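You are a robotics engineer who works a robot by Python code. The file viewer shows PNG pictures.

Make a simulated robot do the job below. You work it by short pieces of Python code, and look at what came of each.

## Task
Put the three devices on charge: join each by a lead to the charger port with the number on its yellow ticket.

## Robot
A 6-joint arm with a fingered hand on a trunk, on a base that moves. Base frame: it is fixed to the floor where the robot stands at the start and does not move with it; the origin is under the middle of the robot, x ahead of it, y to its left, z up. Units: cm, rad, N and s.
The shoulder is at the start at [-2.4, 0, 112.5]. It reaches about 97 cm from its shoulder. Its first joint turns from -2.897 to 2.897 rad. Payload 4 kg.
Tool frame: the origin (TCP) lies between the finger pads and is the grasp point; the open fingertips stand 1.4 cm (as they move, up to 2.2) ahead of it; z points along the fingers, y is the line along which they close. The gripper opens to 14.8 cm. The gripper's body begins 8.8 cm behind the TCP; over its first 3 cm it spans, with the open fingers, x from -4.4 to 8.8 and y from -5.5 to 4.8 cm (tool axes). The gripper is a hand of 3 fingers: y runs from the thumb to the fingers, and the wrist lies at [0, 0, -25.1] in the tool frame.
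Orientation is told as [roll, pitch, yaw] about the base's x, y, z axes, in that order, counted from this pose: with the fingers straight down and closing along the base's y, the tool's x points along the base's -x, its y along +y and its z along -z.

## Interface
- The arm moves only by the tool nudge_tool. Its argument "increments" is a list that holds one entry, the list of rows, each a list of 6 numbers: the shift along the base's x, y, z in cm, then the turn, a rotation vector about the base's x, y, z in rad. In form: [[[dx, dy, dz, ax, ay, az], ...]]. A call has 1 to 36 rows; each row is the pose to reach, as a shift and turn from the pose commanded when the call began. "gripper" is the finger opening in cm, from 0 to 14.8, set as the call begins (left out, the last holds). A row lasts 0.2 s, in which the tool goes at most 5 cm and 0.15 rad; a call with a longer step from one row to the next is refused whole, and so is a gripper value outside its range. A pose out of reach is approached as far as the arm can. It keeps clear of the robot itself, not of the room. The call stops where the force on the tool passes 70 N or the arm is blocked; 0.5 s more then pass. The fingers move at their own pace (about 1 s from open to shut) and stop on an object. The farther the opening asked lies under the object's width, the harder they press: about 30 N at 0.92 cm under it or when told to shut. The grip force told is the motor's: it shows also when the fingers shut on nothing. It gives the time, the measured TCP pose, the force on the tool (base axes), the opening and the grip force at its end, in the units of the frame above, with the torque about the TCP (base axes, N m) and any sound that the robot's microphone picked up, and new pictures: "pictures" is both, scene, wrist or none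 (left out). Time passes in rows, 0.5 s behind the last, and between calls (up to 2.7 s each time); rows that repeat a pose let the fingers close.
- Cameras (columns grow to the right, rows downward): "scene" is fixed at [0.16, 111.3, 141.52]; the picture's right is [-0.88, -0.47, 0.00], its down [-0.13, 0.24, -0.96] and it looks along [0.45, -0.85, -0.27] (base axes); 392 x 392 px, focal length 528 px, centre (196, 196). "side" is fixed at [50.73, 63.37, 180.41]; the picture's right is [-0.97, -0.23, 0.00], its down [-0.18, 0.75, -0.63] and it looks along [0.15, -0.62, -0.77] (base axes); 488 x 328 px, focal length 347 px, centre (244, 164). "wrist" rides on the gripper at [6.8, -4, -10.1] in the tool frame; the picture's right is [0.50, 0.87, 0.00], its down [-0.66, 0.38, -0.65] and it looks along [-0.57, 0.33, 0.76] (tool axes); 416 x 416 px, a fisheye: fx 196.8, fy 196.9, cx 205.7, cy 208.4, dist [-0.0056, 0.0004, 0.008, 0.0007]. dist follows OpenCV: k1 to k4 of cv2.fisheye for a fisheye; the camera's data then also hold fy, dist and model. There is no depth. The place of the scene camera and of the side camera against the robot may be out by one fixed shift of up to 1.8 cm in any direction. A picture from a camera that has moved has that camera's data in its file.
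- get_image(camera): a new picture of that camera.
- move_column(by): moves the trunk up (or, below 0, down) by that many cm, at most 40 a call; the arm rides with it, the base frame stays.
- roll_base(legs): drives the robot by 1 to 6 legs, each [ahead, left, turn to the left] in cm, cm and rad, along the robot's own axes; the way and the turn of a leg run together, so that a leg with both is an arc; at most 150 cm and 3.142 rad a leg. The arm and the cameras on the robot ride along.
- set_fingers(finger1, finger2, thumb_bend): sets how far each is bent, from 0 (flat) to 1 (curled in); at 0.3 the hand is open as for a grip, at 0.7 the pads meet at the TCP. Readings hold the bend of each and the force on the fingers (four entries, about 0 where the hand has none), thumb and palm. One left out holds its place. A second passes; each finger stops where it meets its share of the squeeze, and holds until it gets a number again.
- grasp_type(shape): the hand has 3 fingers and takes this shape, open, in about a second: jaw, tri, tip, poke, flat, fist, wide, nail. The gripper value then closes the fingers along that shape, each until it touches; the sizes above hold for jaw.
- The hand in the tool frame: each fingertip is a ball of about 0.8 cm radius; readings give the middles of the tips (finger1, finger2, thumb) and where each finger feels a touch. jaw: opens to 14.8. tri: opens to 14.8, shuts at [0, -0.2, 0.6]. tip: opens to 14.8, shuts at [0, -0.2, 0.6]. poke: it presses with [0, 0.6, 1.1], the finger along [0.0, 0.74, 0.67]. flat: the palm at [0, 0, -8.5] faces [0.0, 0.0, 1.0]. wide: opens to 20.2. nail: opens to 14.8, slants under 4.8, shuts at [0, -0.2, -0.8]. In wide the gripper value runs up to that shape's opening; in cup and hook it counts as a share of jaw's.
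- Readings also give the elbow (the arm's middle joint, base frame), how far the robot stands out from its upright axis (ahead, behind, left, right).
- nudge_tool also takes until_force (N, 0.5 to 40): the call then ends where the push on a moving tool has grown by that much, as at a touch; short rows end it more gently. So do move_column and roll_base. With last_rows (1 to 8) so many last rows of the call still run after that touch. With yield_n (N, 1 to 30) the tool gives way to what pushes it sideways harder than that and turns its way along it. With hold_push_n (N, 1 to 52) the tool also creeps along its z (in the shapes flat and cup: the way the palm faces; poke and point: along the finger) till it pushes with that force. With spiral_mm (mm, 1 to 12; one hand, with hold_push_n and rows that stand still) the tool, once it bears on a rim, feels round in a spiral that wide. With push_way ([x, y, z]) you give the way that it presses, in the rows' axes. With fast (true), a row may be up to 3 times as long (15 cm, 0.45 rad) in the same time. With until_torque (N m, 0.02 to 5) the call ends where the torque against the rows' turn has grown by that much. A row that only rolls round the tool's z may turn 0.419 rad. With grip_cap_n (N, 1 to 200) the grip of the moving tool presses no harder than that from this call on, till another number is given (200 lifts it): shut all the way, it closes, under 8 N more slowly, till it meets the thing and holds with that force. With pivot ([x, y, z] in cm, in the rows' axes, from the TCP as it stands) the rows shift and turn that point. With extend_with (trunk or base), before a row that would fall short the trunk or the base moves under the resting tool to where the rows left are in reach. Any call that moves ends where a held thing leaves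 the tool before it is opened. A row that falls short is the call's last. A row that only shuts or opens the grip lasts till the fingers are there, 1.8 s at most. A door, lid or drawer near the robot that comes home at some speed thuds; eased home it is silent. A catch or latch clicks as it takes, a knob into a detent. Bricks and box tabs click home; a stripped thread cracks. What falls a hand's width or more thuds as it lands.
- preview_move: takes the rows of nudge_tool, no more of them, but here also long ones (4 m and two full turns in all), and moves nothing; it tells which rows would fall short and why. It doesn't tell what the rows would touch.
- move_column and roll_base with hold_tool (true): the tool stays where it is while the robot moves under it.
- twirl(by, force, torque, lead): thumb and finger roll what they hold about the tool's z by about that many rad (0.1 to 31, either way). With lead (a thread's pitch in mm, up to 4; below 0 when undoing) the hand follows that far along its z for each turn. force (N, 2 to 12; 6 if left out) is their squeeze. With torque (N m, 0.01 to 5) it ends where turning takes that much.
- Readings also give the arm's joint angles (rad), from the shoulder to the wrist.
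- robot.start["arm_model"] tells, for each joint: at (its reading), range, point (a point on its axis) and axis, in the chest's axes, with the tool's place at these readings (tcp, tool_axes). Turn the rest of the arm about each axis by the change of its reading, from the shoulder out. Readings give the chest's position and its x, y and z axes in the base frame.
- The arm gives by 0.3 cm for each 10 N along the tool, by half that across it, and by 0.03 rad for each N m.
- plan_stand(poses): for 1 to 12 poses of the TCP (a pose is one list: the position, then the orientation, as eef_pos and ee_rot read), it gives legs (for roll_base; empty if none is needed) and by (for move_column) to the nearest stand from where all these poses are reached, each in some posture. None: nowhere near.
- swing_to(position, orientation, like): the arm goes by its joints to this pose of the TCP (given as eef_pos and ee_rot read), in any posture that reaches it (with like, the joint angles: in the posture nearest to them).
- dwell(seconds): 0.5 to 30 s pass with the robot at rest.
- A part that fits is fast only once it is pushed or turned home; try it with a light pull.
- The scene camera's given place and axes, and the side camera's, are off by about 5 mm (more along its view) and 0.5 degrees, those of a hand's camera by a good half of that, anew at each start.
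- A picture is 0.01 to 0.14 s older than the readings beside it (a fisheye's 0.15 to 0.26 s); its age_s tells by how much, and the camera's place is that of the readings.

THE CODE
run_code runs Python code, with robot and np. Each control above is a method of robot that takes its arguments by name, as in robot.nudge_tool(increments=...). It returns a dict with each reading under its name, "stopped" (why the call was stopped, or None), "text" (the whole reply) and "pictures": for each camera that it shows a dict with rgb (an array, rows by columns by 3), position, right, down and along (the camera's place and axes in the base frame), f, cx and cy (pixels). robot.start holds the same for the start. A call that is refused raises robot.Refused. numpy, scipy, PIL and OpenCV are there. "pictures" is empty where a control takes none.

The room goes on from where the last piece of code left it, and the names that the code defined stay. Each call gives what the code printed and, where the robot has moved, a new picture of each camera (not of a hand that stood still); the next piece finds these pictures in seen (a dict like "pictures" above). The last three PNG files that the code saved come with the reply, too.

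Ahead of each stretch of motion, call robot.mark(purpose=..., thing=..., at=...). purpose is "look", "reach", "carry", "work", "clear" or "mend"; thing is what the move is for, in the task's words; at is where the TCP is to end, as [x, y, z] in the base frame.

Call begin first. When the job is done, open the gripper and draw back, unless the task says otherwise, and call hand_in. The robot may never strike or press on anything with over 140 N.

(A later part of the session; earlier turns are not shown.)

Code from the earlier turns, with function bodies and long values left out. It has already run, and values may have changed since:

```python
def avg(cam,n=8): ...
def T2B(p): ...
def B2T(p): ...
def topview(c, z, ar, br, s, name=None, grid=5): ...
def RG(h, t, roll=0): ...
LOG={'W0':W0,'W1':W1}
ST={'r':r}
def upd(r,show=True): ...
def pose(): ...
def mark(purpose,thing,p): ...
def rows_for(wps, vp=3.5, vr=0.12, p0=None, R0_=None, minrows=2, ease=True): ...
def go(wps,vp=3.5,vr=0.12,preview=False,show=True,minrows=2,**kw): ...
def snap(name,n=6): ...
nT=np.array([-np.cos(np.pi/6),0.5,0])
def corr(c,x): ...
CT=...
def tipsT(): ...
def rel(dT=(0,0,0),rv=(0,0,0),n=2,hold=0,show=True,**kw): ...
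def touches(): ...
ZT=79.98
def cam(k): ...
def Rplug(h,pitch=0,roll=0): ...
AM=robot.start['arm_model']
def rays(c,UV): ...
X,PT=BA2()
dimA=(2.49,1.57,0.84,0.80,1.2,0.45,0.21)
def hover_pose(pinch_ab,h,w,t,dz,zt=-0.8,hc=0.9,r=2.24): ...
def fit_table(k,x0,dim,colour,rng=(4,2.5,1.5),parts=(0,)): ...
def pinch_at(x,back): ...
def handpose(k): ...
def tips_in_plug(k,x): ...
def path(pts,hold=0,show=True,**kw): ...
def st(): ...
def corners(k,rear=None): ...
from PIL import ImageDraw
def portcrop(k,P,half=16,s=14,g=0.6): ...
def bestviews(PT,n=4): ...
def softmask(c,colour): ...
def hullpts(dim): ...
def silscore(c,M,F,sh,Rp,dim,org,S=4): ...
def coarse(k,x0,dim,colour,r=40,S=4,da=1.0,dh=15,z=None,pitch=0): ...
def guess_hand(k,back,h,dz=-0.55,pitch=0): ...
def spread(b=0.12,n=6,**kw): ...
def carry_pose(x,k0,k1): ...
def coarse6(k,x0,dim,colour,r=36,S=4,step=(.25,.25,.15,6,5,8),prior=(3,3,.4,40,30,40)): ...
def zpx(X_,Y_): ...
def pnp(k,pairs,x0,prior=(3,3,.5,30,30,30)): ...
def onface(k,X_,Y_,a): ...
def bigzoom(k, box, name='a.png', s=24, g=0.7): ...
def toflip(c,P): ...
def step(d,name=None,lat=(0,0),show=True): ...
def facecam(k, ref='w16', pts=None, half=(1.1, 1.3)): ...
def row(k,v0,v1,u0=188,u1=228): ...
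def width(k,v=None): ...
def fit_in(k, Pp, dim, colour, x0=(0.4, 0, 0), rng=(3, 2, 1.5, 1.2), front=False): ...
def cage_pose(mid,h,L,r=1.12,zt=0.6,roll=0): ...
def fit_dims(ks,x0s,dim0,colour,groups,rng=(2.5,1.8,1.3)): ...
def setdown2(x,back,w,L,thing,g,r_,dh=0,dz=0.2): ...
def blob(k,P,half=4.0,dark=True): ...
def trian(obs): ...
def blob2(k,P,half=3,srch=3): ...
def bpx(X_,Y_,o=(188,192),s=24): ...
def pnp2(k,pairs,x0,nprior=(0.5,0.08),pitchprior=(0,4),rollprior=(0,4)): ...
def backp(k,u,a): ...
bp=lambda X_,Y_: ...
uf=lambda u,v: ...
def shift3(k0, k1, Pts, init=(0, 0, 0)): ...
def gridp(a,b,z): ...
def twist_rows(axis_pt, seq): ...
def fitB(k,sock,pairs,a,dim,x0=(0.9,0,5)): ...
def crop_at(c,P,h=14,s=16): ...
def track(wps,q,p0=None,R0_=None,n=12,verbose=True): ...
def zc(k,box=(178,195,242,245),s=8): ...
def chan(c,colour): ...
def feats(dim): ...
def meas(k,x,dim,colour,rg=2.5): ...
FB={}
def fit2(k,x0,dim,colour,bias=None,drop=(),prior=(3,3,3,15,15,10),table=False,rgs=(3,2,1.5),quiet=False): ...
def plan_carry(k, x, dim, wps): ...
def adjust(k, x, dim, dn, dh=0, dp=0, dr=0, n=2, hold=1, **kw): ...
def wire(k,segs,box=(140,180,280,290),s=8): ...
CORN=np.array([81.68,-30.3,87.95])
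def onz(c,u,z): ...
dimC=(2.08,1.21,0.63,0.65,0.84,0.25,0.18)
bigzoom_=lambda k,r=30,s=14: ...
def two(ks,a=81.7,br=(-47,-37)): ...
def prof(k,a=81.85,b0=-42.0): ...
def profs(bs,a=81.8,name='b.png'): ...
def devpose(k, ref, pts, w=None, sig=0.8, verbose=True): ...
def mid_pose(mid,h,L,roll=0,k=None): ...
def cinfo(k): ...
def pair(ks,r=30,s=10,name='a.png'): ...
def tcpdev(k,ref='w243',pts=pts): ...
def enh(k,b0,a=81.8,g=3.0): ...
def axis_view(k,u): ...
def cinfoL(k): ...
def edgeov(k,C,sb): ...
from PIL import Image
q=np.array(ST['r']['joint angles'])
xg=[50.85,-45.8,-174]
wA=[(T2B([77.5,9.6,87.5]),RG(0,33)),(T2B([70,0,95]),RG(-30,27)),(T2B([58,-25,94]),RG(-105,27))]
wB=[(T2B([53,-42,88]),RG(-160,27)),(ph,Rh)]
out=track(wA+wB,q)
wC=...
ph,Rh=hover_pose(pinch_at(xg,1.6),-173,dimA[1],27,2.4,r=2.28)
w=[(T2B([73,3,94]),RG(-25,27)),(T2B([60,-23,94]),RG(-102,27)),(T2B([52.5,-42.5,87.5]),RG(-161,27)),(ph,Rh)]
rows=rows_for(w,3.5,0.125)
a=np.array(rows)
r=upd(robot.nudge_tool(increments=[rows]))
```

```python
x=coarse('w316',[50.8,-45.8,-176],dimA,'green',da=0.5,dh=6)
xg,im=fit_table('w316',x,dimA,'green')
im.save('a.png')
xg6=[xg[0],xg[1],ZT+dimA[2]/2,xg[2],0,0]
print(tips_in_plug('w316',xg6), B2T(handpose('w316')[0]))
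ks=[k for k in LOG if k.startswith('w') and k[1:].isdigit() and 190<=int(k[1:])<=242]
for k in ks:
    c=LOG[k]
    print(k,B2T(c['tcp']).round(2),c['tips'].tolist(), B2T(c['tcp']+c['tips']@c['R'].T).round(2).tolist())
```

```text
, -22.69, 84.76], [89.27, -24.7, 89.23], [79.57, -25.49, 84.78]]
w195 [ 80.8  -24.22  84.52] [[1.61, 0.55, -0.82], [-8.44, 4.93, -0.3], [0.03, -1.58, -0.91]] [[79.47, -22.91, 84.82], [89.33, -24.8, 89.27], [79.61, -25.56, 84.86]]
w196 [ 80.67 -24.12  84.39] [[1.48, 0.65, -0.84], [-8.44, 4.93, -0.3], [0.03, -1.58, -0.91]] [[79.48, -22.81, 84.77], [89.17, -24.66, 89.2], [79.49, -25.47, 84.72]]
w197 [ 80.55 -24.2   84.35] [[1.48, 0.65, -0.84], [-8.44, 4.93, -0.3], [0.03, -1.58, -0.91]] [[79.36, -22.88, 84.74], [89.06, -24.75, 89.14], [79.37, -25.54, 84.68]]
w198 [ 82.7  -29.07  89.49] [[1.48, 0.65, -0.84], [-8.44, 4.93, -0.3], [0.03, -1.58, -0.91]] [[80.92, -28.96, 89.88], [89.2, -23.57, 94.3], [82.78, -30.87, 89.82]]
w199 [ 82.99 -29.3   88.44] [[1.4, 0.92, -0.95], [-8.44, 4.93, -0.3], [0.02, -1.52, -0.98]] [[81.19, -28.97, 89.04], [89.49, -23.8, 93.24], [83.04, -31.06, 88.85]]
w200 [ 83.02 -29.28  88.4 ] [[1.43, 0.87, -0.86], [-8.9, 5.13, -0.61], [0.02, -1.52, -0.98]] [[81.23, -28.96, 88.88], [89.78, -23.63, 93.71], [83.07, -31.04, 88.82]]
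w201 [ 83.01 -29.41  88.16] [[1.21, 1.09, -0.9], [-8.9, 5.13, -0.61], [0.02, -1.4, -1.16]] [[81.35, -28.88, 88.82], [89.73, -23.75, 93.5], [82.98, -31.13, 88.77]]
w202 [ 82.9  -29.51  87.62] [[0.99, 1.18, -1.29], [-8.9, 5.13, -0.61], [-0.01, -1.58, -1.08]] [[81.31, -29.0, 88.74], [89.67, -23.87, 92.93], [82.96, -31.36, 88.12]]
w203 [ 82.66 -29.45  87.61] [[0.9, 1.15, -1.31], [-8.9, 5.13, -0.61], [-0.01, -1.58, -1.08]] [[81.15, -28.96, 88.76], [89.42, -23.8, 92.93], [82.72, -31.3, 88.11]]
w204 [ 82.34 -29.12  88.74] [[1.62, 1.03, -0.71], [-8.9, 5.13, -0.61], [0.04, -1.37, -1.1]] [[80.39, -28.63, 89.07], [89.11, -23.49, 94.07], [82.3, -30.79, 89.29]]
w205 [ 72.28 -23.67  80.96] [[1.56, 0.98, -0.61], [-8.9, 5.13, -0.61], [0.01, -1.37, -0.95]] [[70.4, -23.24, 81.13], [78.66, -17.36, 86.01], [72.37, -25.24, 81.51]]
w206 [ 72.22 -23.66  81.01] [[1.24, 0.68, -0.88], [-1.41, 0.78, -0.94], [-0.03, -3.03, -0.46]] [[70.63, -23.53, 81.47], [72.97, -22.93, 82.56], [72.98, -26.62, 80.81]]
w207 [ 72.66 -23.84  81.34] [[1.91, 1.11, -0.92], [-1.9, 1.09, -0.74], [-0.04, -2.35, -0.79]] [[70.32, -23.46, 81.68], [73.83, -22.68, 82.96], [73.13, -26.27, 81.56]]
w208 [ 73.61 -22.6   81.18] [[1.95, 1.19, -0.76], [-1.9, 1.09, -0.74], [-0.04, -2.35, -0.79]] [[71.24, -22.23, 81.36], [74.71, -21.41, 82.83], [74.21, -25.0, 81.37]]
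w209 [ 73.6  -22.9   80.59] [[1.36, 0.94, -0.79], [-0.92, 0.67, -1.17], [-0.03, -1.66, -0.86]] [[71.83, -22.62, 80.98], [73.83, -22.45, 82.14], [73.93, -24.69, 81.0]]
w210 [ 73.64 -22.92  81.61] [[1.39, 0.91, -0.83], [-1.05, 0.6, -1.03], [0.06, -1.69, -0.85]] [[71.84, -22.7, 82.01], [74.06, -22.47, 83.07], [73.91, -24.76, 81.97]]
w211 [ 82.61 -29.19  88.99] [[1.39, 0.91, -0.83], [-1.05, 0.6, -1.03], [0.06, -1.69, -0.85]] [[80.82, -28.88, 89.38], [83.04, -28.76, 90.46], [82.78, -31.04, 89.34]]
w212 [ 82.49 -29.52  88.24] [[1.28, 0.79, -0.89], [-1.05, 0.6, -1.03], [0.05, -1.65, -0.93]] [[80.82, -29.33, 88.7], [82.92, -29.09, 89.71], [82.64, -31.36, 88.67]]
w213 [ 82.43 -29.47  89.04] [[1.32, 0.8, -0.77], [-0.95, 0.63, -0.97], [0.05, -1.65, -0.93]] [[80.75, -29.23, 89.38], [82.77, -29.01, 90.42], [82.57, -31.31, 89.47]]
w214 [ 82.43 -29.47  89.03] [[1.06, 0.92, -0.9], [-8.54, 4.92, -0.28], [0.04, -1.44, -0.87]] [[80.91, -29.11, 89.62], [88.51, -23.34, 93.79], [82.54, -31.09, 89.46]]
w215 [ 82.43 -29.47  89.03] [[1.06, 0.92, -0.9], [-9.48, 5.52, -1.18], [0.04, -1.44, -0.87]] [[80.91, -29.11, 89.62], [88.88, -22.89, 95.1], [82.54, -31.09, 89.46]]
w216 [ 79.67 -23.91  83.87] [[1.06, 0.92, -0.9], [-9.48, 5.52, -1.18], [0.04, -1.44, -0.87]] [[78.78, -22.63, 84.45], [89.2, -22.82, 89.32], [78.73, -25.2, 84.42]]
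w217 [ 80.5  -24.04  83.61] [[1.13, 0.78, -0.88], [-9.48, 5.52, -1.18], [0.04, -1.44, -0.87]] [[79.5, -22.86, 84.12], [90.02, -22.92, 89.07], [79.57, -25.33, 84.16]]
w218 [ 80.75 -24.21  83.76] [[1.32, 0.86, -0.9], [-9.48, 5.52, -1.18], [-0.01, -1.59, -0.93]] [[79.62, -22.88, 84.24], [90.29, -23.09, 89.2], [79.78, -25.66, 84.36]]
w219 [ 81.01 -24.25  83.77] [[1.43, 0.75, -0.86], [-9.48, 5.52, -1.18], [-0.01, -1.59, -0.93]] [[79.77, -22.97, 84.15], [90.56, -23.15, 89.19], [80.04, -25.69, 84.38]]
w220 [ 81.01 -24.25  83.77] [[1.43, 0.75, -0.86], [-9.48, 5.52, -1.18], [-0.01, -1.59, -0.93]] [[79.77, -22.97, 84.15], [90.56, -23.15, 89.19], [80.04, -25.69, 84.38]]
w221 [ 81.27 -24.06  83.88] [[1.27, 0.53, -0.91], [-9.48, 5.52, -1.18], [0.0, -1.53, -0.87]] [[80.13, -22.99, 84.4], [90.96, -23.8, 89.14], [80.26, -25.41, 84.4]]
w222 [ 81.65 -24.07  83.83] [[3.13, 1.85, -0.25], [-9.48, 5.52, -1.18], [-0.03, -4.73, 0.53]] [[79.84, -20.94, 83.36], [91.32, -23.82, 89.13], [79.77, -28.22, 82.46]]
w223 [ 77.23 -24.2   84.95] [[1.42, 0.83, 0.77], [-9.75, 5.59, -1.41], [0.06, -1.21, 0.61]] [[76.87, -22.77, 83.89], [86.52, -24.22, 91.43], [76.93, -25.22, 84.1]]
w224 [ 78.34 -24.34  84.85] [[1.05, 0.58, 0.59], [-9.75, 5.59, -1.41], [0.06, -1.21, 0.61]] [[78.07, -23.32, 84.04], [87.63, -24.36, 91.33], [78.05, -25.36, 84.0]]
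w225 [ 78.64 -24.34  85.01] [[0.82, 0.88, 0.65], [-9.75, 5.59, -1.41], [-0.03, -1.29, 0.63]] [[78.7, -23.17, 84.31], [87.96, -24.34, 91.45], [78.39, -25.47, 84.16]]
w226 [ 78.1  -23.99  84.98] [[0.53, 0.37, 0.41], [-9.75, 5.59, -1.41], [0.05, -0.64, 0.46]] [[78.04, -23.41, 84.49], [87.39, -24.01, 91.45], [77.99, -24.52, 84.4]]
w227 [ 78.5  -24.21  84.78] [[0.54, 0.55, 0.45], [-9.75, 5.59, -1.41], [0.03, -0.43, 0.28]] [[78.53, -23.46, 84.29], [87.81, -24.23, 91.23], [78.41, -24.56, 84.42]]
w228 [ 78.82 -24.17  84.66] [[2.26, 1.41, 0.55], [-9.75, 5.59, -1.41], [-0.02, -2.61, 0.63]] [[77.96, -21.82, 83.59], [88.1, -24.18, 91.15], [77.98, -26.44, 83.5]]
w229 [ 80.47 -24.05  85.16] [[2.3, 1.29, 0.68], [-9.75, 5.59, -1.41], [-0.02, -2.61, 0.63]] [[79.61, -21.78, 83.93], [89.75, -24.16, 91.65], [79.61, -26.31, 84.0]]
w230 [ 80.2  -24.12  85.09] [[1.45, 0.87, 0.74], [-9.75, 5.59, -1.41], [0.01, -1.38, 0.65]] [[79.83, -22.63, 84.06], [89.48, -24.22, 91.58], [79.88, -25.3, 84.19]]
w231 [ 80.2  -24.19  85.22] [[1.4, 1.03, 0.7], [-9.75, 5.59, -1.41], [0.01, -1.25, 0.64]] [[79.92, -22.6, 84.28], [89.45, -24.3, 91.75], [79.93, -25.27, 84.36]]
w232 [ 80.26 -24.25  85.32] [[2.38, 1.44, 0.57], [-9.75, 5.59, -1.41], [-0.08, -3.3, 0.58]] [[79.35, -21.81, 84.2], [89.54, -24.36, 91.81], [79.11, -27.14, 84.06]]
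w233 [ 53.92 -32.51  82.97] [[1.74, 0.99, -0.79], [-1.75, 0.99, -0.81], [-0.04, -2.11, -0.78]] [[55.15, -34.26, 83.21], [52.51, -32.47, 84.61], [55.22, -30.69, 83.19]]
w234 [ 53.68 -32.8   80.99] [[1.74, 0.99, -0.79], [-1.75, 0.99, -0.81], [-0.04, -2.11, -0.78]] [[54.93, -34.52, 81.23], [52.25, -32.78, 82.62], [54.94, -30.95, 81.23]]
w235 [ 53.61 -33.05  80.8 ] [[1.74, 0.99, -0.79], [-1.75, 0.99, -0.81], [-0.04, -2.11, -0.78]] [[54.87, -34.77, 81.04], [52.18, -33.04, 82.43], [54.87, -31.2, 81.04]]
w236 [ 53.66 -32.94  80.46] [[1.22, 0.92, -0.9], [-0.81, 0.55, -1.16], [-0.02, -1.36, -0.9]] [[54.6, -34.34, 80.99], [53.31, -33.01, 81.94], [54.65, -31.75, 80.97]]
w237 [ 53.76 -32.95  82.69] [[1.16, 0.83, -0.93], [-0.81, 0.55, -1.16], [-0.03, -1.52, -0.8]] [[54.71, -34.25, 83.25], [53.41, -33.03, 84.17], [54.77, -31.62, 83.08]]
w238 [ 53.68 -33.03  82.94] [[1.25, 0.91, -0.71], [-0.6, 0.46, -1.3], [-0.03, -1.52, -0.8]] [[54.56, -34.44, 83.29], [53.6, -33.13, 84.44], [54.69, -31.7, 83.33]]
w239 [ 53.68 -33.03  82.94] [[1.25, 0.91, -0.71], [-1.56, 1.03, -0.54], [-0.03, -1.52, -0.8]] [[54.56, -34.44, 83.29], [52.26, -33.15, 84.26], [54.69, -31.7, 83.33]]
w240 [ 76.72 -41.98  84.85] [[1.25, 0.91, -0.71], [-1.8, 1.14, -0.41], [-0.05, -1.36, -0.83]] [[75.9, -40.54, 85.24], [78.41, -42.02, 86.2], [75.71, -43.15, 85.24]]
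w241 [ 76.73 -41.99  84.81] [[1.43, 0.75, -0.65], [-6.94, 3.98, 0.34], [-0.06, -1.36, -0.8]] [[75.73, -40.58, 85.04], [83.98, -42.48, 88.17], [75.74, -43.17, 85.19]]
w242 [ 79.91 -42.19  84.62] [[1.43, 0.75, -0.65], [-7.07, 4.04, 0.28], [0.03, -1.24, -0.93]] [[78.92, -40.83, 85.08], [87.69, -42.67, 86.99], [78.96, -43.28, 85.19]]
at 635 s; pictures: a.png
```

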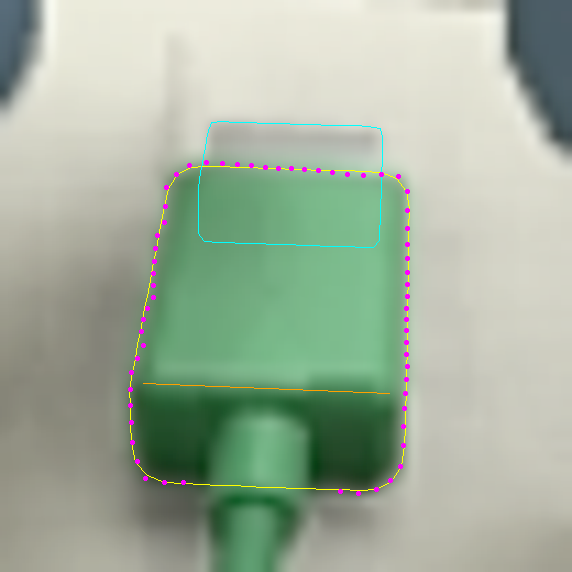

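```python
print(xg, tips_in_plug('w316',xg6), B2T(handpose('w316')[0]))
W=Image.new('RGB',(1400,1200))
for i,k in enumerate(['w219','w227']):
    im=Image.fromarray(LOG[k]['rgb'][140:240,70:340]).resize((1350,500),Image.BICUBIC);d=ImageDraw.Draw(im)
    for u in range(70,340,10):d.text(((u-70+.5)*5-8,0),str(u),fill='magenta');d.line([((u-70+.5)*5,12),((u-70+.5)*5,18)],fill='magenta')
    for v in range(140,240,10):d.text((0,(v-140+.5)*5-5),str(v),fill='magenta')
    W.paste(im,(0,520*i))
W.crop((0,0,1350,1030)).save('a.png')
print(nT, CT)
```

```text
[  50.72  -45.78 -176.35] [[-2.04  2.02  2.84]
 [ 1.19  0.21  4.36]
 [-1.79 -1.97  2.82]] [ 51.24 -45.82  83.02]
[-0.87  0.5   0.  ] {'position': array([  6.82,  -4.  , -10.12]), 'right': array([0.5 , 0.87, 0.  ]), 'along': array([-0.57,  0.33,  0.76]), 'down': array([-0.66,  0.38, -0.65]), 'f': 196.8, 'fy': 196.9, 'cx': 205.7, 'cy': 208.4, 'dist': array([-0.01,  0.  ,  0.01,  0.  ]), 'model': 'fisheye'}
at 635 s; pictures: a.png
```

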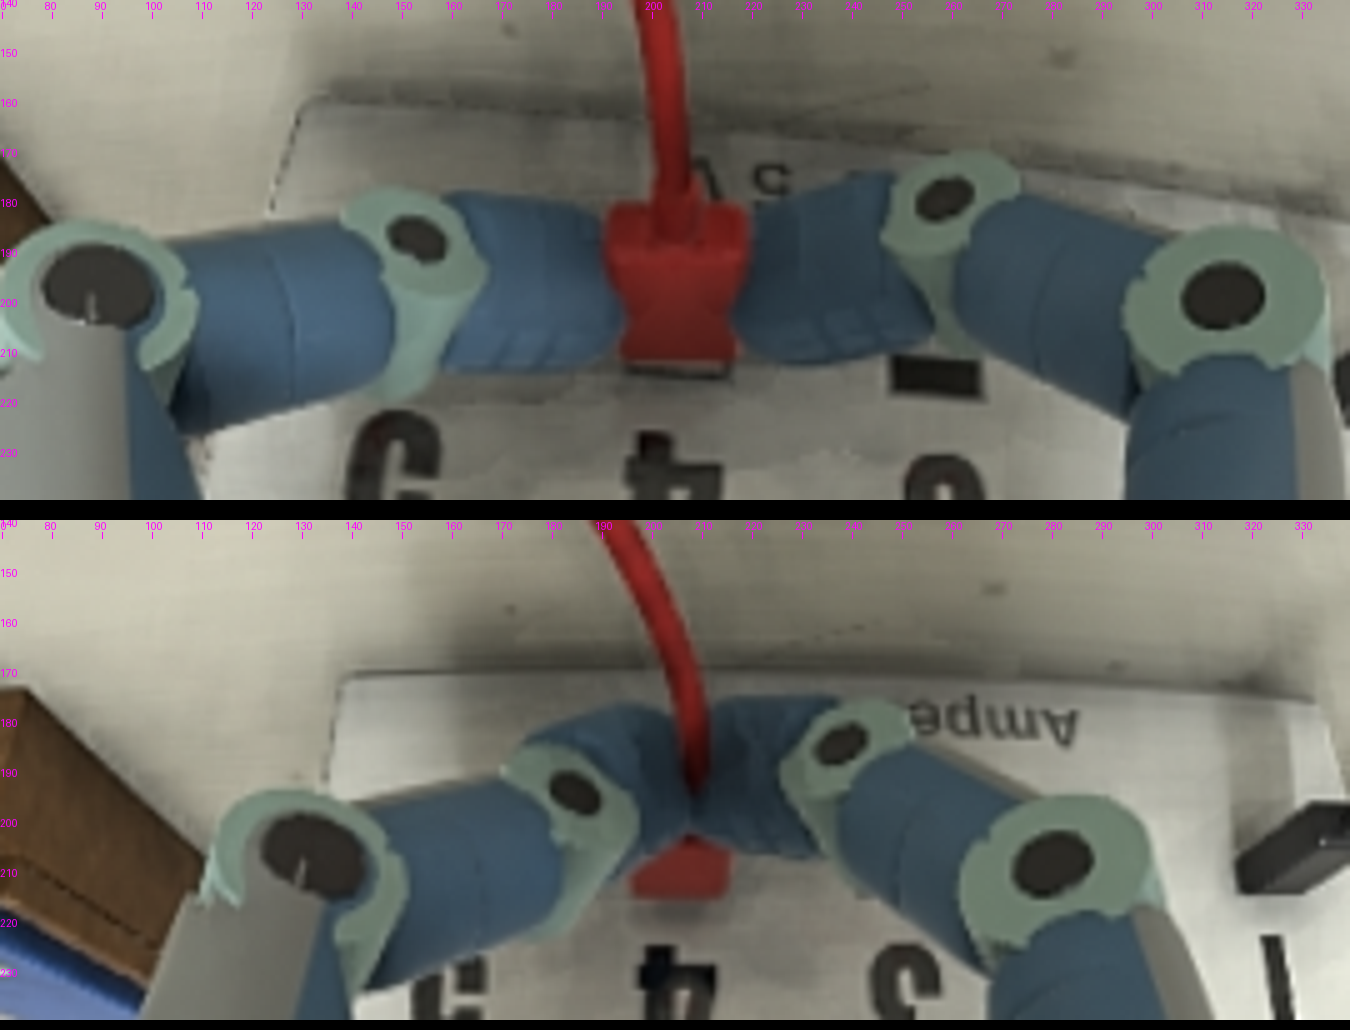

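```python
ct=corr(CT,X)
def joint3(u,which,off):
    d=rays(ct,np.array([u],float))[0];o=ct['position']
    er=np.array([.866,.5,0]) if which==0 else np.array([0,-1.,0])
    n=np.array([.5,-.866,0]) if which==0 else np.array([1.,0,0])
    t=(off-o@n)/(d@n);P=o+t*d-off*n
    return P,(round(P@er,2),round(P[2],2))
for off in (0.8,0.95):
    print(off,'w219 f1 DIP',joint3((258.5,179),0,off)[1],'PIP',joint3((314,198.5),0,off+.1)[1],'th DIP',joint3((153,187),2,off)[1],'PIP',joint3((89,197),2,off+.1)[1])
    print(off,'w227 f1 DIP',joint3((238,184),0,off)[1],'PIP',joint3((280,208),0,off+.1)[1],'th DIP',joint3((184.5,194),2,off)[1],'PIP',joint3((132,206),2,off+.1)[1])
def boxd(P,lo,hi):return np.linalg.norm(np.maximum(np.maximum(lo-P,P-hi),0),axis=-1)
lo,hi=np.array([79.17,-14.05,83.78]),np.array([81.66,-12.48,84.62])
tip=np.array([1.35,0.78,-0.88]);th=np.array([0,-1.55,-0.9]);m=(tip+th)/2
DIP=joint3((258.5,179),0,.9)[0];PIP=joint3((314,198.5),0,1.0)[0]
for L in (22,25,28):
  for ro in (0,6):
    for am in (79.4,79.7,80.0,80.3):
        R=RG(0,L,ro);p=T2B([am,-16.85,84.35])-R@m
        seg=B2T(p+np.linspace(tip,DIP,11)@R.T);seg2=B2T(p+np.linspace(DIP,PIP,11)@R.T)
        print(L,ro,am,'DIP',seg[-1].round(2),'dist distal %.2f middle %.2f'%(boxd(seg,lo,hi).min(),boxd(seg2,lo,hi).min()))
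```

```text
0.8 w219 f1 DIP (np.float64(3.69), np.float64(-1.17)) PIP (np.float64(5.64), np.float64(-4.11)) th DIP (np.float64(3.54), np.float64(-1.87)) PIP (np.float64(5.96), np.float64(-4.3))
0.8 w227 f1 DIP (np.float64(2.53), np.float64(-0.83)) PIP (np.float64(4.13), np.float64(-3.86)) th DIP (np.float64(1.8), np.float64(-1.31)) PIP (np.float64(4.14), np.float64(-3.79))
0.95 w219 f1 DIP (np.float64(3.7), np.float64(-1.38)) PIP (np.float64(5.6), np.float64(-4.25)) th DIP (np.float64(3.55), np.float64(-2.06)) PIP (np.float64(5.92), np.float64(-4.43))
0.95 w227 f1 DIP (np.float64(2.56), np.float64(-1.05)) PIP (np.float64(4.13), np.float64(-4.01)) th DIP (np.float64(1.85), np.float64(-1.52)) PIP (np.float64(4.14), np.float64(-3.94))
22 0 79.4 DIP [ 78.25 -13.65  84.34] dist distal 0.57 middle 0.92
22 0 79.7 DIP [ 78.55 -13.65  84.34] dist distal 0.32 middle 0.62
22 0 80.0 DIP [ 78.85 -13.65  84.34] dist distal 0.09 middle 0.32
22 0 80.3 DIP [ 79.15 -13.65  84.34] dist distal 0.00 middle 0.02
22 6 79.4 DIP [ 78.25 -13.67  84.67] dist distal 0.58 middle 0.92
22 6 79.7 DIP [ 78.55 -13.67  84.67] dist distal 0.32 middle 0.62
22 6 80.0 DIP [ 78.85 -13.67  84.67] dist distal 0.09 middle 0.33
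22 6 80.3 DIP [ 79.15 -13.67  84.67] dist distal 0.02 middle 0.06
25 0 79.4 DIP [ 78.25 -13.65  84.28] dist distal 0.57 middle 0.92
25 0 79.7 DIP [ 78.55 -13.65  84.28] dist distal 0.32 middle 0.62
25 0 80.0 DIP [ 78.85 -13.65  84.28] dist distal 0.09 middle 0.32
25 0 80.3 DIP [ 79.15 -13.65  84.28] dist distal 0.00 middle 0.02
25 6 79.4 DIP [ 78.25 -13.66  84.61] dist distal 0.58 middle 0.92
25 6 79.7 DIP [ 78.55 -13.66  84.61] dist distal 0.32 middle 0.62
25 6 80.0 DIP [ 78.85 -13.66  84.61] dist distal 0.09 middle 0.32
25 6 80.3 DIP [ 79.15 -13.66  84.61] dist distal 0.00 middle 0.02
28 0 79.4 DIP [ 78.26 -13.65  84.22] dist distal 0.57 middle 0.91
28 0 79.7 DIP [ 78.56 -13.65  84.22] dist distal 0.31 middle 0.61
28 0 80.0 DIP [ 78.86 -13.65  84.22] dist distal 0.08 middle 0.31
28 0 80.3 DIP [ 79.16 -13.65  84.22] dist distal 0.00 middle 0.01
28 6 79.4 DIP [ 78.26 -13.66  84.55] dist distal 0.57 middle 0.91
28 6 79.7 DIP [ 78.56 -13.66  84.55] dist distal 0.31 middle 0.61
28 6 80.0 DIP [ 78.86 -13.66  84.55] dist distal 0.08 middle 0.31
28 6 80.3 DIP [ 79.16 -13.66  84.55] dist distal 0.00 middle 0.01
at 635 s; pictures: none, as the robot has not moved
```

```python
for k0,k1,g,col,dim in [('w292','w294',[50.3,-13.6,80],'red',dimC),('w233','w236',[53.1,-33.05,-178],'green',dimC),('w208','w209',[74.0,-22.5,45],'red',dimA)]:
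    try:
        x=coarse(k0,g,dim,col,da=0.6,dh=10);x,_=fit_table(k0,x,dim,col)
        print(k1,tips_in_plug(k1,[x[0],x[1],ZT+dim[2]/2,x[2],0,0]).round(2).tolist())
    except Exception as e:print(k0,e)
cs=avg('side',8);cc=avg('scene',8)
A=topview(cs,84.0,(66,86),(-28,-2),34,grid=2)
B=Image.fromarray(cc['rgb'][235:345,60:190]).resize((780,660),Image.BICUBIC)
W=Image.new('RGB',(A.width+B.width,A.height));W.paste(A,(0,0));W.paste(B,(A.width,0));W.save('a.png')
```

```text
coarse [ 50.15 -13.87  84.96] 201.35446166992188
w292 shoulder,heading [ 50.17 -13.69  83.7 ] rms 0.67 62
w294 [[-1.28, 1.26, 0.57], [0.07, -0.03, 1.41], [-1.46, -1.41, 0.52]]
coarse [  53.57  -32.88 -178.16] 181.5479736328125
w233 shoulder,heading [  53.41  -32.86 -179.87] rms 0.39 62
w236 [[-1.13, 1.54, 0.62], [0.15, 0.2, 1.56], [-1.2, -1.05, 0.59]]
coarse [ 73.86 -22.55  48.11] 339.2106018066406
w208 shoulder,heading [ 73.93 -22.45  48.67] rms 0.62 64
w209 [[-1.48, 1.67, 0.44], [-0.04, 0.27, 1.61], [-1.65, -1.28, 0.46]]
at 635 s; pictures: a.png
```

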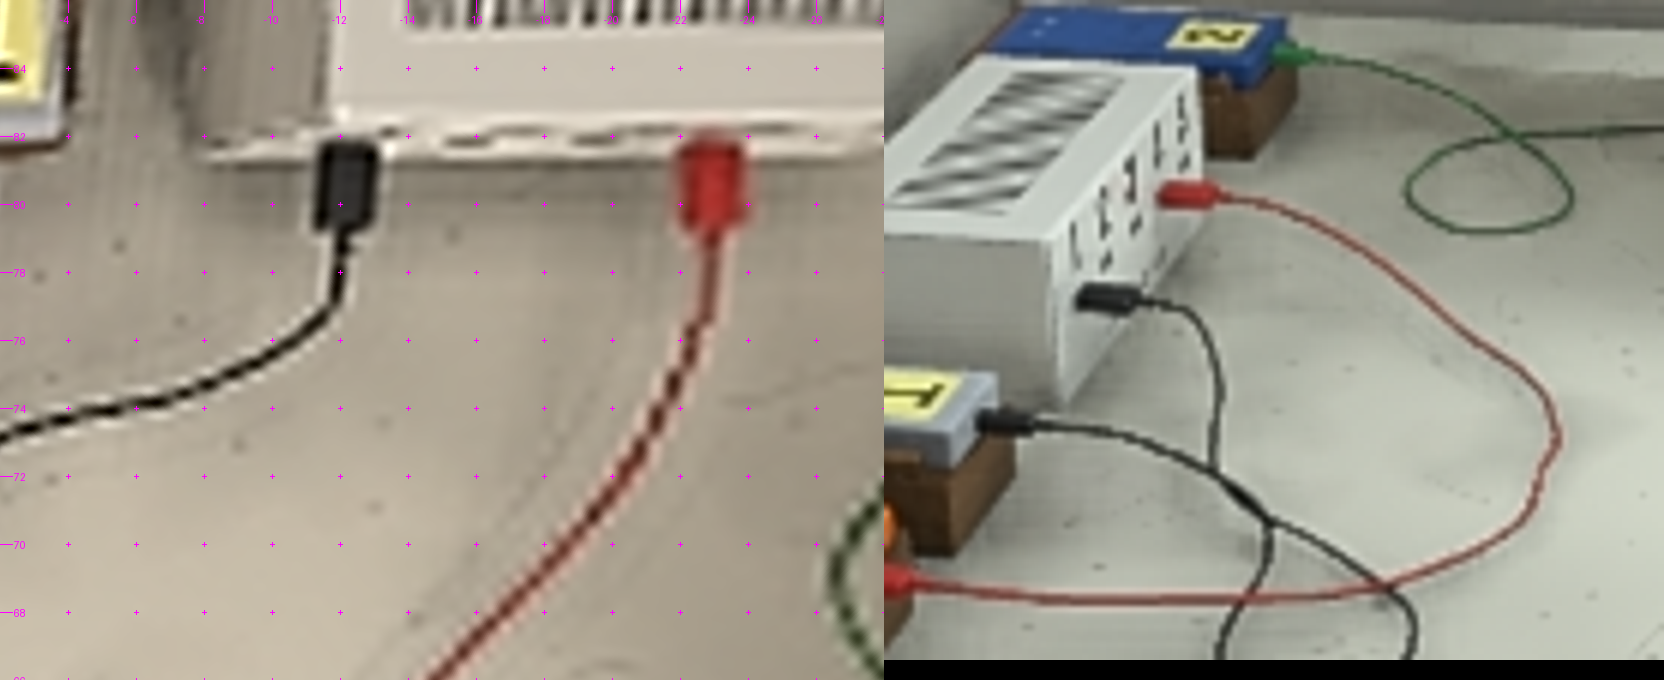

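```python
pk,Rk=hover_pose(pinch_at(xg,2.0),xg[2],dimA[1],27,0.3,r=2.28)
p0,R0h=handpose('w316');pn,Rn=pose()
pk2=pk+(pn-p0)
print(B2T(pk),B2T(pk2))
mark('reach','green lead, big plug',pk2)
r=go([(pk2,Rk@R0h.T@Rn)],vp=1.2,vr=0.05)
snap('w317')
x2,im=fit_table('w317',xg,dimA,'green');im.save('a.png')
print(tips_in_plug('w317',[x2[0],x2[1],ZT+dimA[2]/2,x2[2],0,0]))
print(tips_in_plug('w317',xg6))
```

```text
[ 51.54 -45.72  80.98] [ 51.68 -45.79  80.92]
t 636.3 stop None TCP_T [ 51.69 -45.71  81.14] rot [0.246, -0.407, 2.967] F_T [0.19 0.25 0.  ] tq [0.02, 0.0, 0.0]
   bend [0.67, 0.67, 0.55] ff [0.0, 0.2, 0.0, 0.0, 0.1, 0.1] tips [[2.02, 1.17, -0.83], [-1.98, 1.2, -0.77], [0.0, -2.28, -0.8]] gf 0.0 q [0.384, 0.454, 0.0, 1.58, -0.124, 1.333, 1.684]
    {"joints allow a turn about the tool's z of": [1.222, -4.538]}
w317 shoulder,heading [  50.5   -45.86 -176.8 ] rms 0.68 59
[[-2.49  2.04  1.  ]
 [ 0.65  0.1   2.54]
 [-2.42 -1.96  1.  ]]
[[-2.25  2.13  1.  ]
 [ 0.87  0.16  2.54]
 [-2.22 -1.87  1.  ]]
at 636 s; pictures: scene, wrist, side, a.png
```

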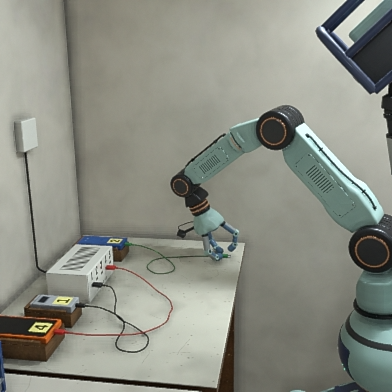

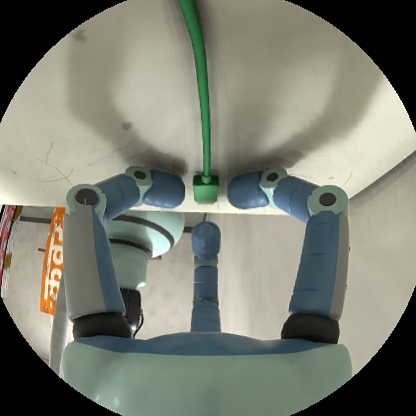

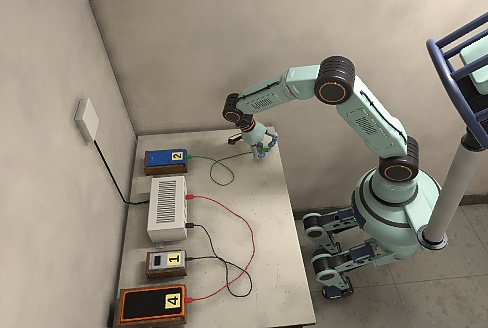

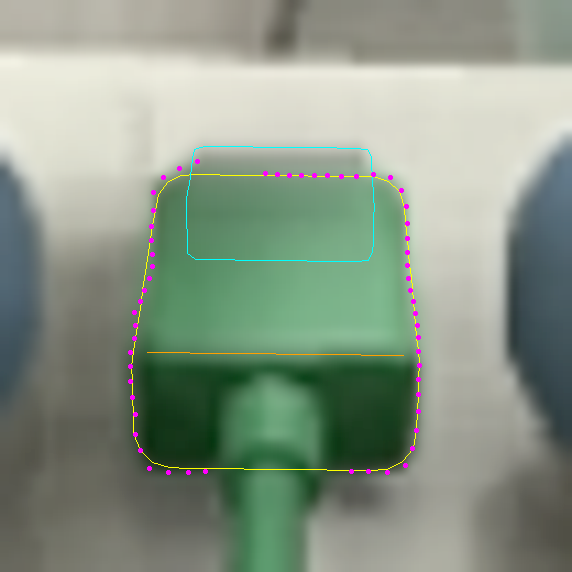

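```python
r=rel([-0.08,0.02,-0.35],n=2,hold=1,hold_push_n=3,push_way=[0,0,-1])
print(tipsT(),touches())
snap('w318')
x3,im=fit_table('w318',xg,dimA,'green');im.save('a.png')
print(tips_in_plug('w318',[x3[0],x3[1],ZT+dimA[2]/2,x3[2],0,0]))
print(tips_in_plug('w318',xg6))
```

```text
t 637.3 stop None TCP_T [ 51.53 -45.8   80.7 ] rot [0.243, -0.407, 2.967] F_T [-0.25 -0.12  5.1 ] tq [0.04, -0.1, 0.03]
   bend [0.67, 0.67, 0.55] ff [1.6, 0.0, 0.0, 0.1, 3.2, 0.0] tips [[1.92, 1.19, -0.74], [-1.98, 1.2, -0.77], [0.0, -2.28, -0.8]] gf 0.0 q [0.384, 0.459, 0.0, 1.587, -0.124, 1.319, 1.686]
    {'touch': [[2.5, 0.93, -0.05], None, [0.51, -2.62, -0.09]], "joints allow a turn about the tool's z of": [1.222, -4.712]}
[[ 52.95 -47.7   80.86]
 [ 49.83 -45.97  82.44]
 [ 52.78 -43.74  80.91]] [[53.2, -47.74, 79.96], None, [53.0, -43.68, 80.0]]
w318 shoulder,heading [  50.21  -45.95 -176.76] rms 1.21 60
[[-2.47  2.02  0.47]
 [ 0.55  0.11  2.04]
 [-2.52 -1.95  0.5 ]]
[[-1.94  2.18  0.47]
 [ 1.07  0.25  2.04]
 [-2.02 -1.79  0.5 ]]
at 637 s; pictures: scene, wrist, side, a.png
```

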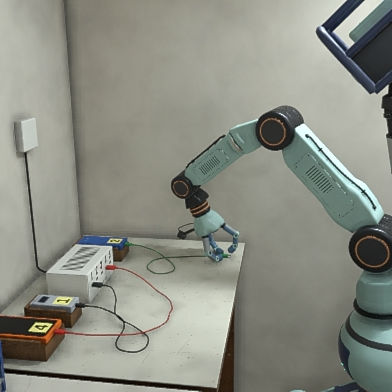

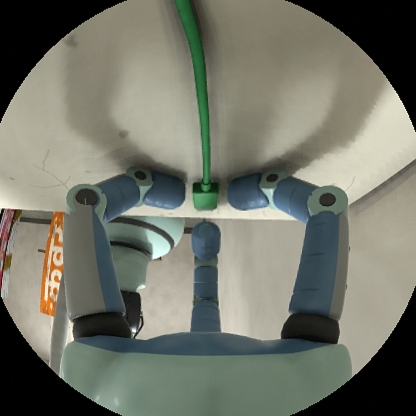

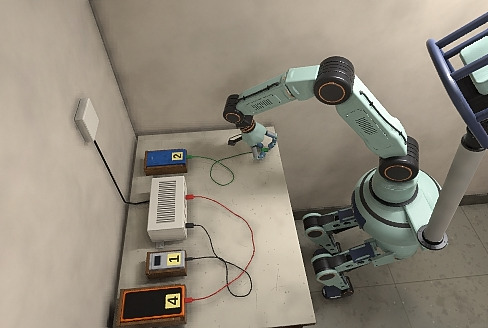

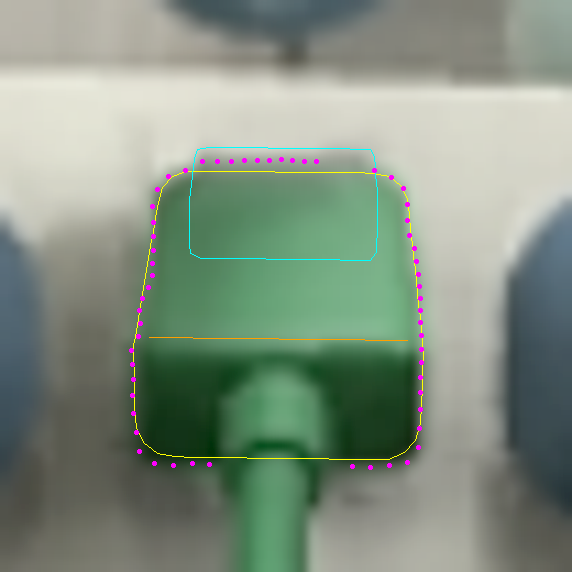

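```python
r=rel(n=8,gripper=1.1,grip_cap_n=5,hold_push_n=3,push_way=[0,0,-1])
print(tipsT(),touches());st()
snap('w319')
pair(['w318','w319','w209'],r=30,s=8,name='a.png')
```

```text
t 639.1 stop None TCP_T [ 51.51 -45.76  80.51] rot [0.244, -0.407, 2.968] F_T [0.67 0.72 3.  ] tq [0.02, -0.02, -0.01]
   bend [0.71, 0.74, 0.58] ff [4.6, 0.0, 0.0, 0.0, 6.2, 0.0] tips [[1.28, 1.01, -0.85], [-0.98, 0.61, -1.1], [-0.01, -1.74, -0.85]] gf 5.1 q [0.382, 0.463, 0.0, 1.587, -0.124, 1.318, 1.686]
    {'mean force': [0.12, 0.45, 1.49], 'touch': [[1.07, 0.35, -0.4], None, [0.34, -1.27, -0.39]], "joints allow a turn about the tool's z of": [1.222, -4.712]}
[[ 52.53 -47.21  80.98]
 [ 50.98 -45.84  82.01]
 [ 52.56 -44.17  80.89]] [[52.41, -46.54, 80.52], None, [52.45, -44.76, 80.44]]
   dist 3.04 r [1.63 1.15 1.74] n0 [-0.21 -0.66  0.45] n2 [0.35 0.47 0.46]
at 639 s; pictures: scene, wrist, side, a.png
```

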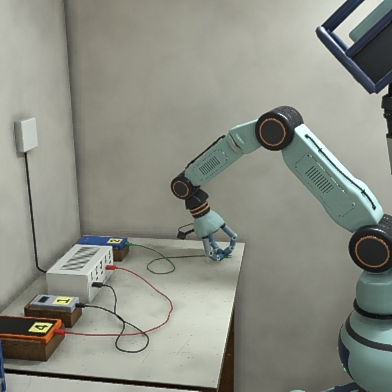

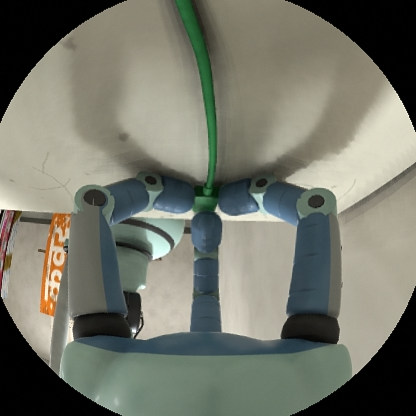

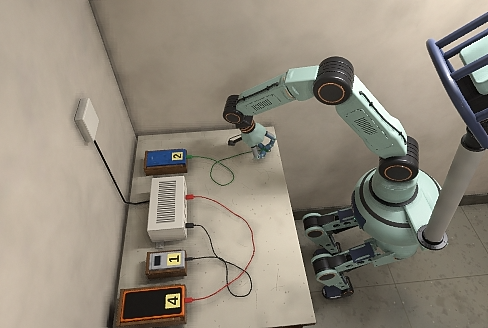

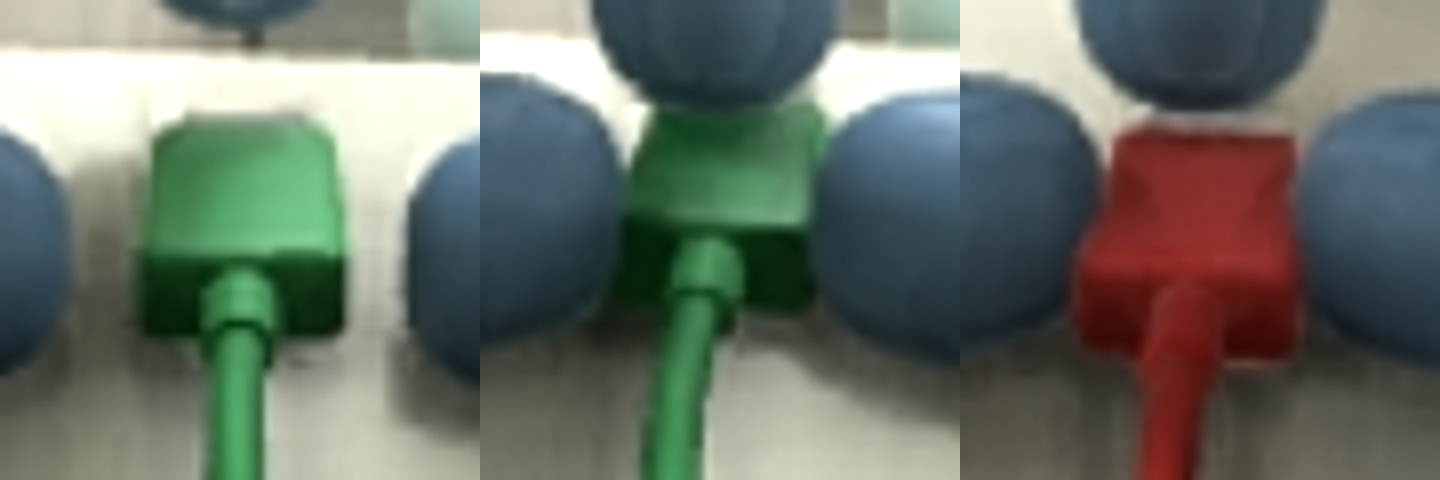

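```python
x0=[50.1,-45.8,ZT+0.42,-184,0,0]
xa,im,nose=fit2('w319',x0,dimA,'green',table=False,prior=(1,1,0.15,15,5,5))
im.save('a.png')
print(tips_in_plug('w319',xa))
print(FB)
pair(['w319'],r=26,s=18,name='b.png')
```

```text
w319 sh [ 49.18 -45.79  80.01] hpr [-182.42    1.12   -0.98] sd [0.14 0.09 0.07 2.19 0.87 1.75] nose [ 48.39 -45.75  80.02]
   res {'rl': -0.3, 'rr': -0.2, 'bl': -0.5, 'br': -0.4, 'tl': -0.0, 'tr': 0.8, 'sl': -4.4, 'sr': 0.9, 'fl': 2.3, 'fr': 1.7}
[[-3.41  1.35  1.21]
 [-1.79  0.02  2.18]
 [-3.32 -1.69  1.05]]
{('red', 1.57): {'rl': np.float64(-0.40000000000001457), 'rr': np.float64(0.09999999999998366), 'bl': np.float64(-1.2000000000000117), 'br': np.float64(-1.100000000000012), 'tl': np.float64(1.399999999999979), 'tr': np.float64(1.399999999999979), 'sl': np.float64(-0.7000000000000135), 'sr': np.float64(-0.6000000000000139), 'fl': np.float64(-0.3000000000000149), 'fr': np.float64(-1.0000000000000124)}}
at 639 s; pictures: a.png, b.png
```

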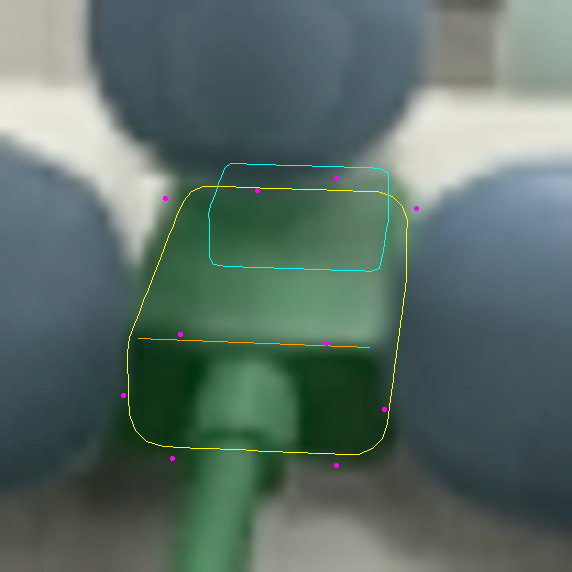

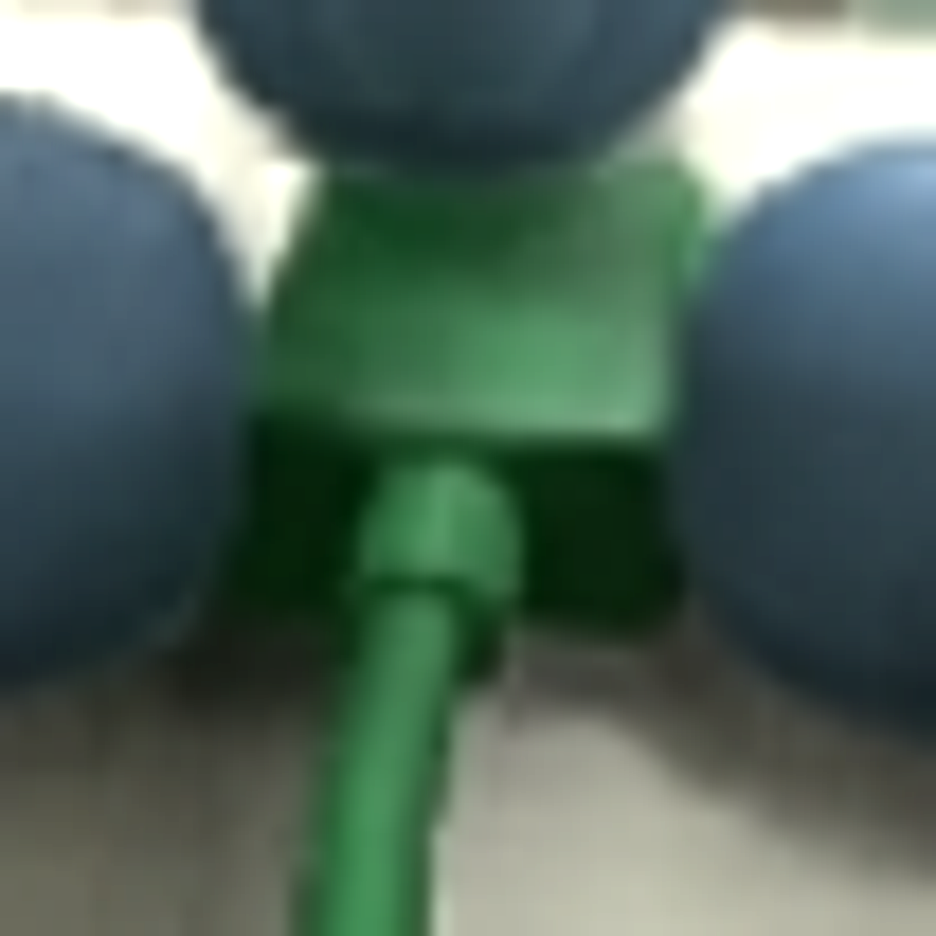

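```python
def rearback(k,hd,colour,H=0.84,zc=None):
    c=cam(k);p,R=handpose(k);t=p+LOG[k]['tips']@R.T;m=(t[0]+t[2])/2
    im=c['rgb'].astype(float);ch=1 if colour=='green' else 0
    out=[]
    for u in range(196,217,2):
        pr=im[175:205,u-1:u+1,ch].mean(1);g=np.gradient(pr);i=np.argmax(g[3:-3])+3
        dv=(g[i-1]-g[i+1])/(2*(g[i-1]-2*g[i]+g[i+1]));v=175+i+dv
        d=rays(c,np.array([[u-.5,v]]))[0];zt=(ZT+H) if zc is None else m[2]-zc+H
        P=c['position']+d*(zt-c['position'][2])/d[2];q=(P-m)@Rplug(hd)
        out.append((u,round(v,1),round(g[i]),round(q[0],2),round(q[1],2)))
    print(k,'mid height',(m[2]-ZT).round(2),[tuple(float(z) for z in o) for o in out])
for k in ['w316','w317','w318','w319']:rearback(k,-176.4,'green')
rearback('w209',46,'red')
W=Image.new('RGB',(1400,700))
for i,(k,hd) in enumerate([('w318',-176.4),('w319',-176.4)]):
    W.paste(topview(cam(k),80.82,(49,54),(-48.3,-43.3),140,grid=1).rotate(180),(700*i,0))
W.save('a.png')
for k in ['w318','w319']:
    p,R=handpose(k);print(B2T(p+LOG[k]['tips']@R.T))
```

```text
w316 mid height 3.25 [(196.0, 178.7, 7.0, 2.3, -0.63), (198.0, 178.8, 24.0, 2.32, -0.49), (200.0, 178.9, 24.0, 2.31, -0.34), (202.0, 179.0, 24.0, 2.33, -0.19), (204.0, 179.1, 22.0, 2.33, -0.04), (206.0, 179.3, 23.0, 2.35, 0.1), (208.0, 179.4, 25.0, 2.35, 0.25), (210.0, 179.5, 28.0, 2.36, 0.4), (212.0, 179.3, 17.0, 2.33, 0.55), (214.0, 186.8, 7.0, 3.49, 0.81), (216.0, 180.6, 9.0, 2.49, 0.86)]
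w317 mid height 1.42 [(196.0, 185.2, 42.0, -0.09, -0.62), (198.0, 185.3, 44.0, -0.09, -0.51), (200.0, 185.4, 42.0, -0.08, -0.39), (202.0, 185.0, 42.0, -0.12, -0.27), (204.0, 184.9, 41.0, -0.13, -0.16), (206.0, 185.2, 38.0, -0.1, -0.04), (208.0, 185.1, 35.0, -0.12, 0.08), (210.0, 184.8, 35.0, -0.16, 0.19), (212.0, 184.9, 32.0, -0.15, 0.31), (214.0, 185.0, 28.0, -0.14, 0.42), (216.0, 201.5, 45.0, 2.26, 0.67)]
w318 mid height 0.9 [(196.0, 192.9, 42.0, -0.15, -0.59), (198.0, 193.0, 41.0, -0.14, -0.48), (200.0, 193.0, 42.0, -0.14, -0.36), (202.0, 192.7, 40.0, -0.19, -0.25), (204.0, 192.8, 37.0, -0.17, -0.14), (206.0, 185.0, 41.0, -1.11, -0.03), (208.0, 192.7, 29.0, -0.19, 0.09), (210.0, 192.4, 31.0, -0.23, 0.21), (212.0, 192.4, 26.0, -0.23, 0.32), (214.0, 192.5, 21.0, -0.22, 0.43), (216.0, 192.4, 18.0, -0.24, 0.55)]
w319 mid height 1.09 [(196.0, 196.1, 34.0, -0.12, -0.6), (198.0, 196.1, 47.0, -0.12, -0.48), (200.0, 196.1, 43.0, -0.12, -0.36), (202.0, 196.2, 40.0, -0.11, -0.25), (204.0, 196.3, 32.0, -0.1, -0.13), (206.0, 196.8, 23.0, -0.04, -0.01), (208.0, 189.0, 25.0, -1.04, 0.09), (210.0, 196.9, 20.0, -0.03, 0.22), (212.0, 196.7, 16.0, -0.06, 0.34), (214.0, 197.2, 12.0, 0.01, 0.46), (216.0, 197.8, 13.0, 0.09, 0.59)]
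w209 mid height 0.87 [(196.0, 189.0, 11.0, -1.38, -0.6), (198.0, 189.3, 13.0, -1.34, -0.5), (200.0, 177.9, 16.0, -2.52, -0.4), (202.0, 177.9, 15.0, -2.53, -0.31), (204.0, 190.2, 13.0, -1.25, -0.18), (206.0, 190.4, 10.0, -1.24, -0.07), (208.0, 190.8, 7.0, -1.19, 0.04), (210.0, 190.4, 8.0, -1.24, 0.14), (212.0, 190.2, 12.0, -1.27, 0.24), (214.0, 189.9, 14.0, -1.31, 0.35), (216.0, 190.0, 14.0, -1.3, 0.46)]
[[ 52.79 -47.83  80.87]
 [ 49.67 -46.09  82.44]
 [ 52.62 -43.87  80.9 ]]
[[ 52.56 -47.3   81.13]
 [ 51.01 -45.92  82.15]
 [ 52.59 -44.26  81.02]]
at 639 s; pictures: a.png
```

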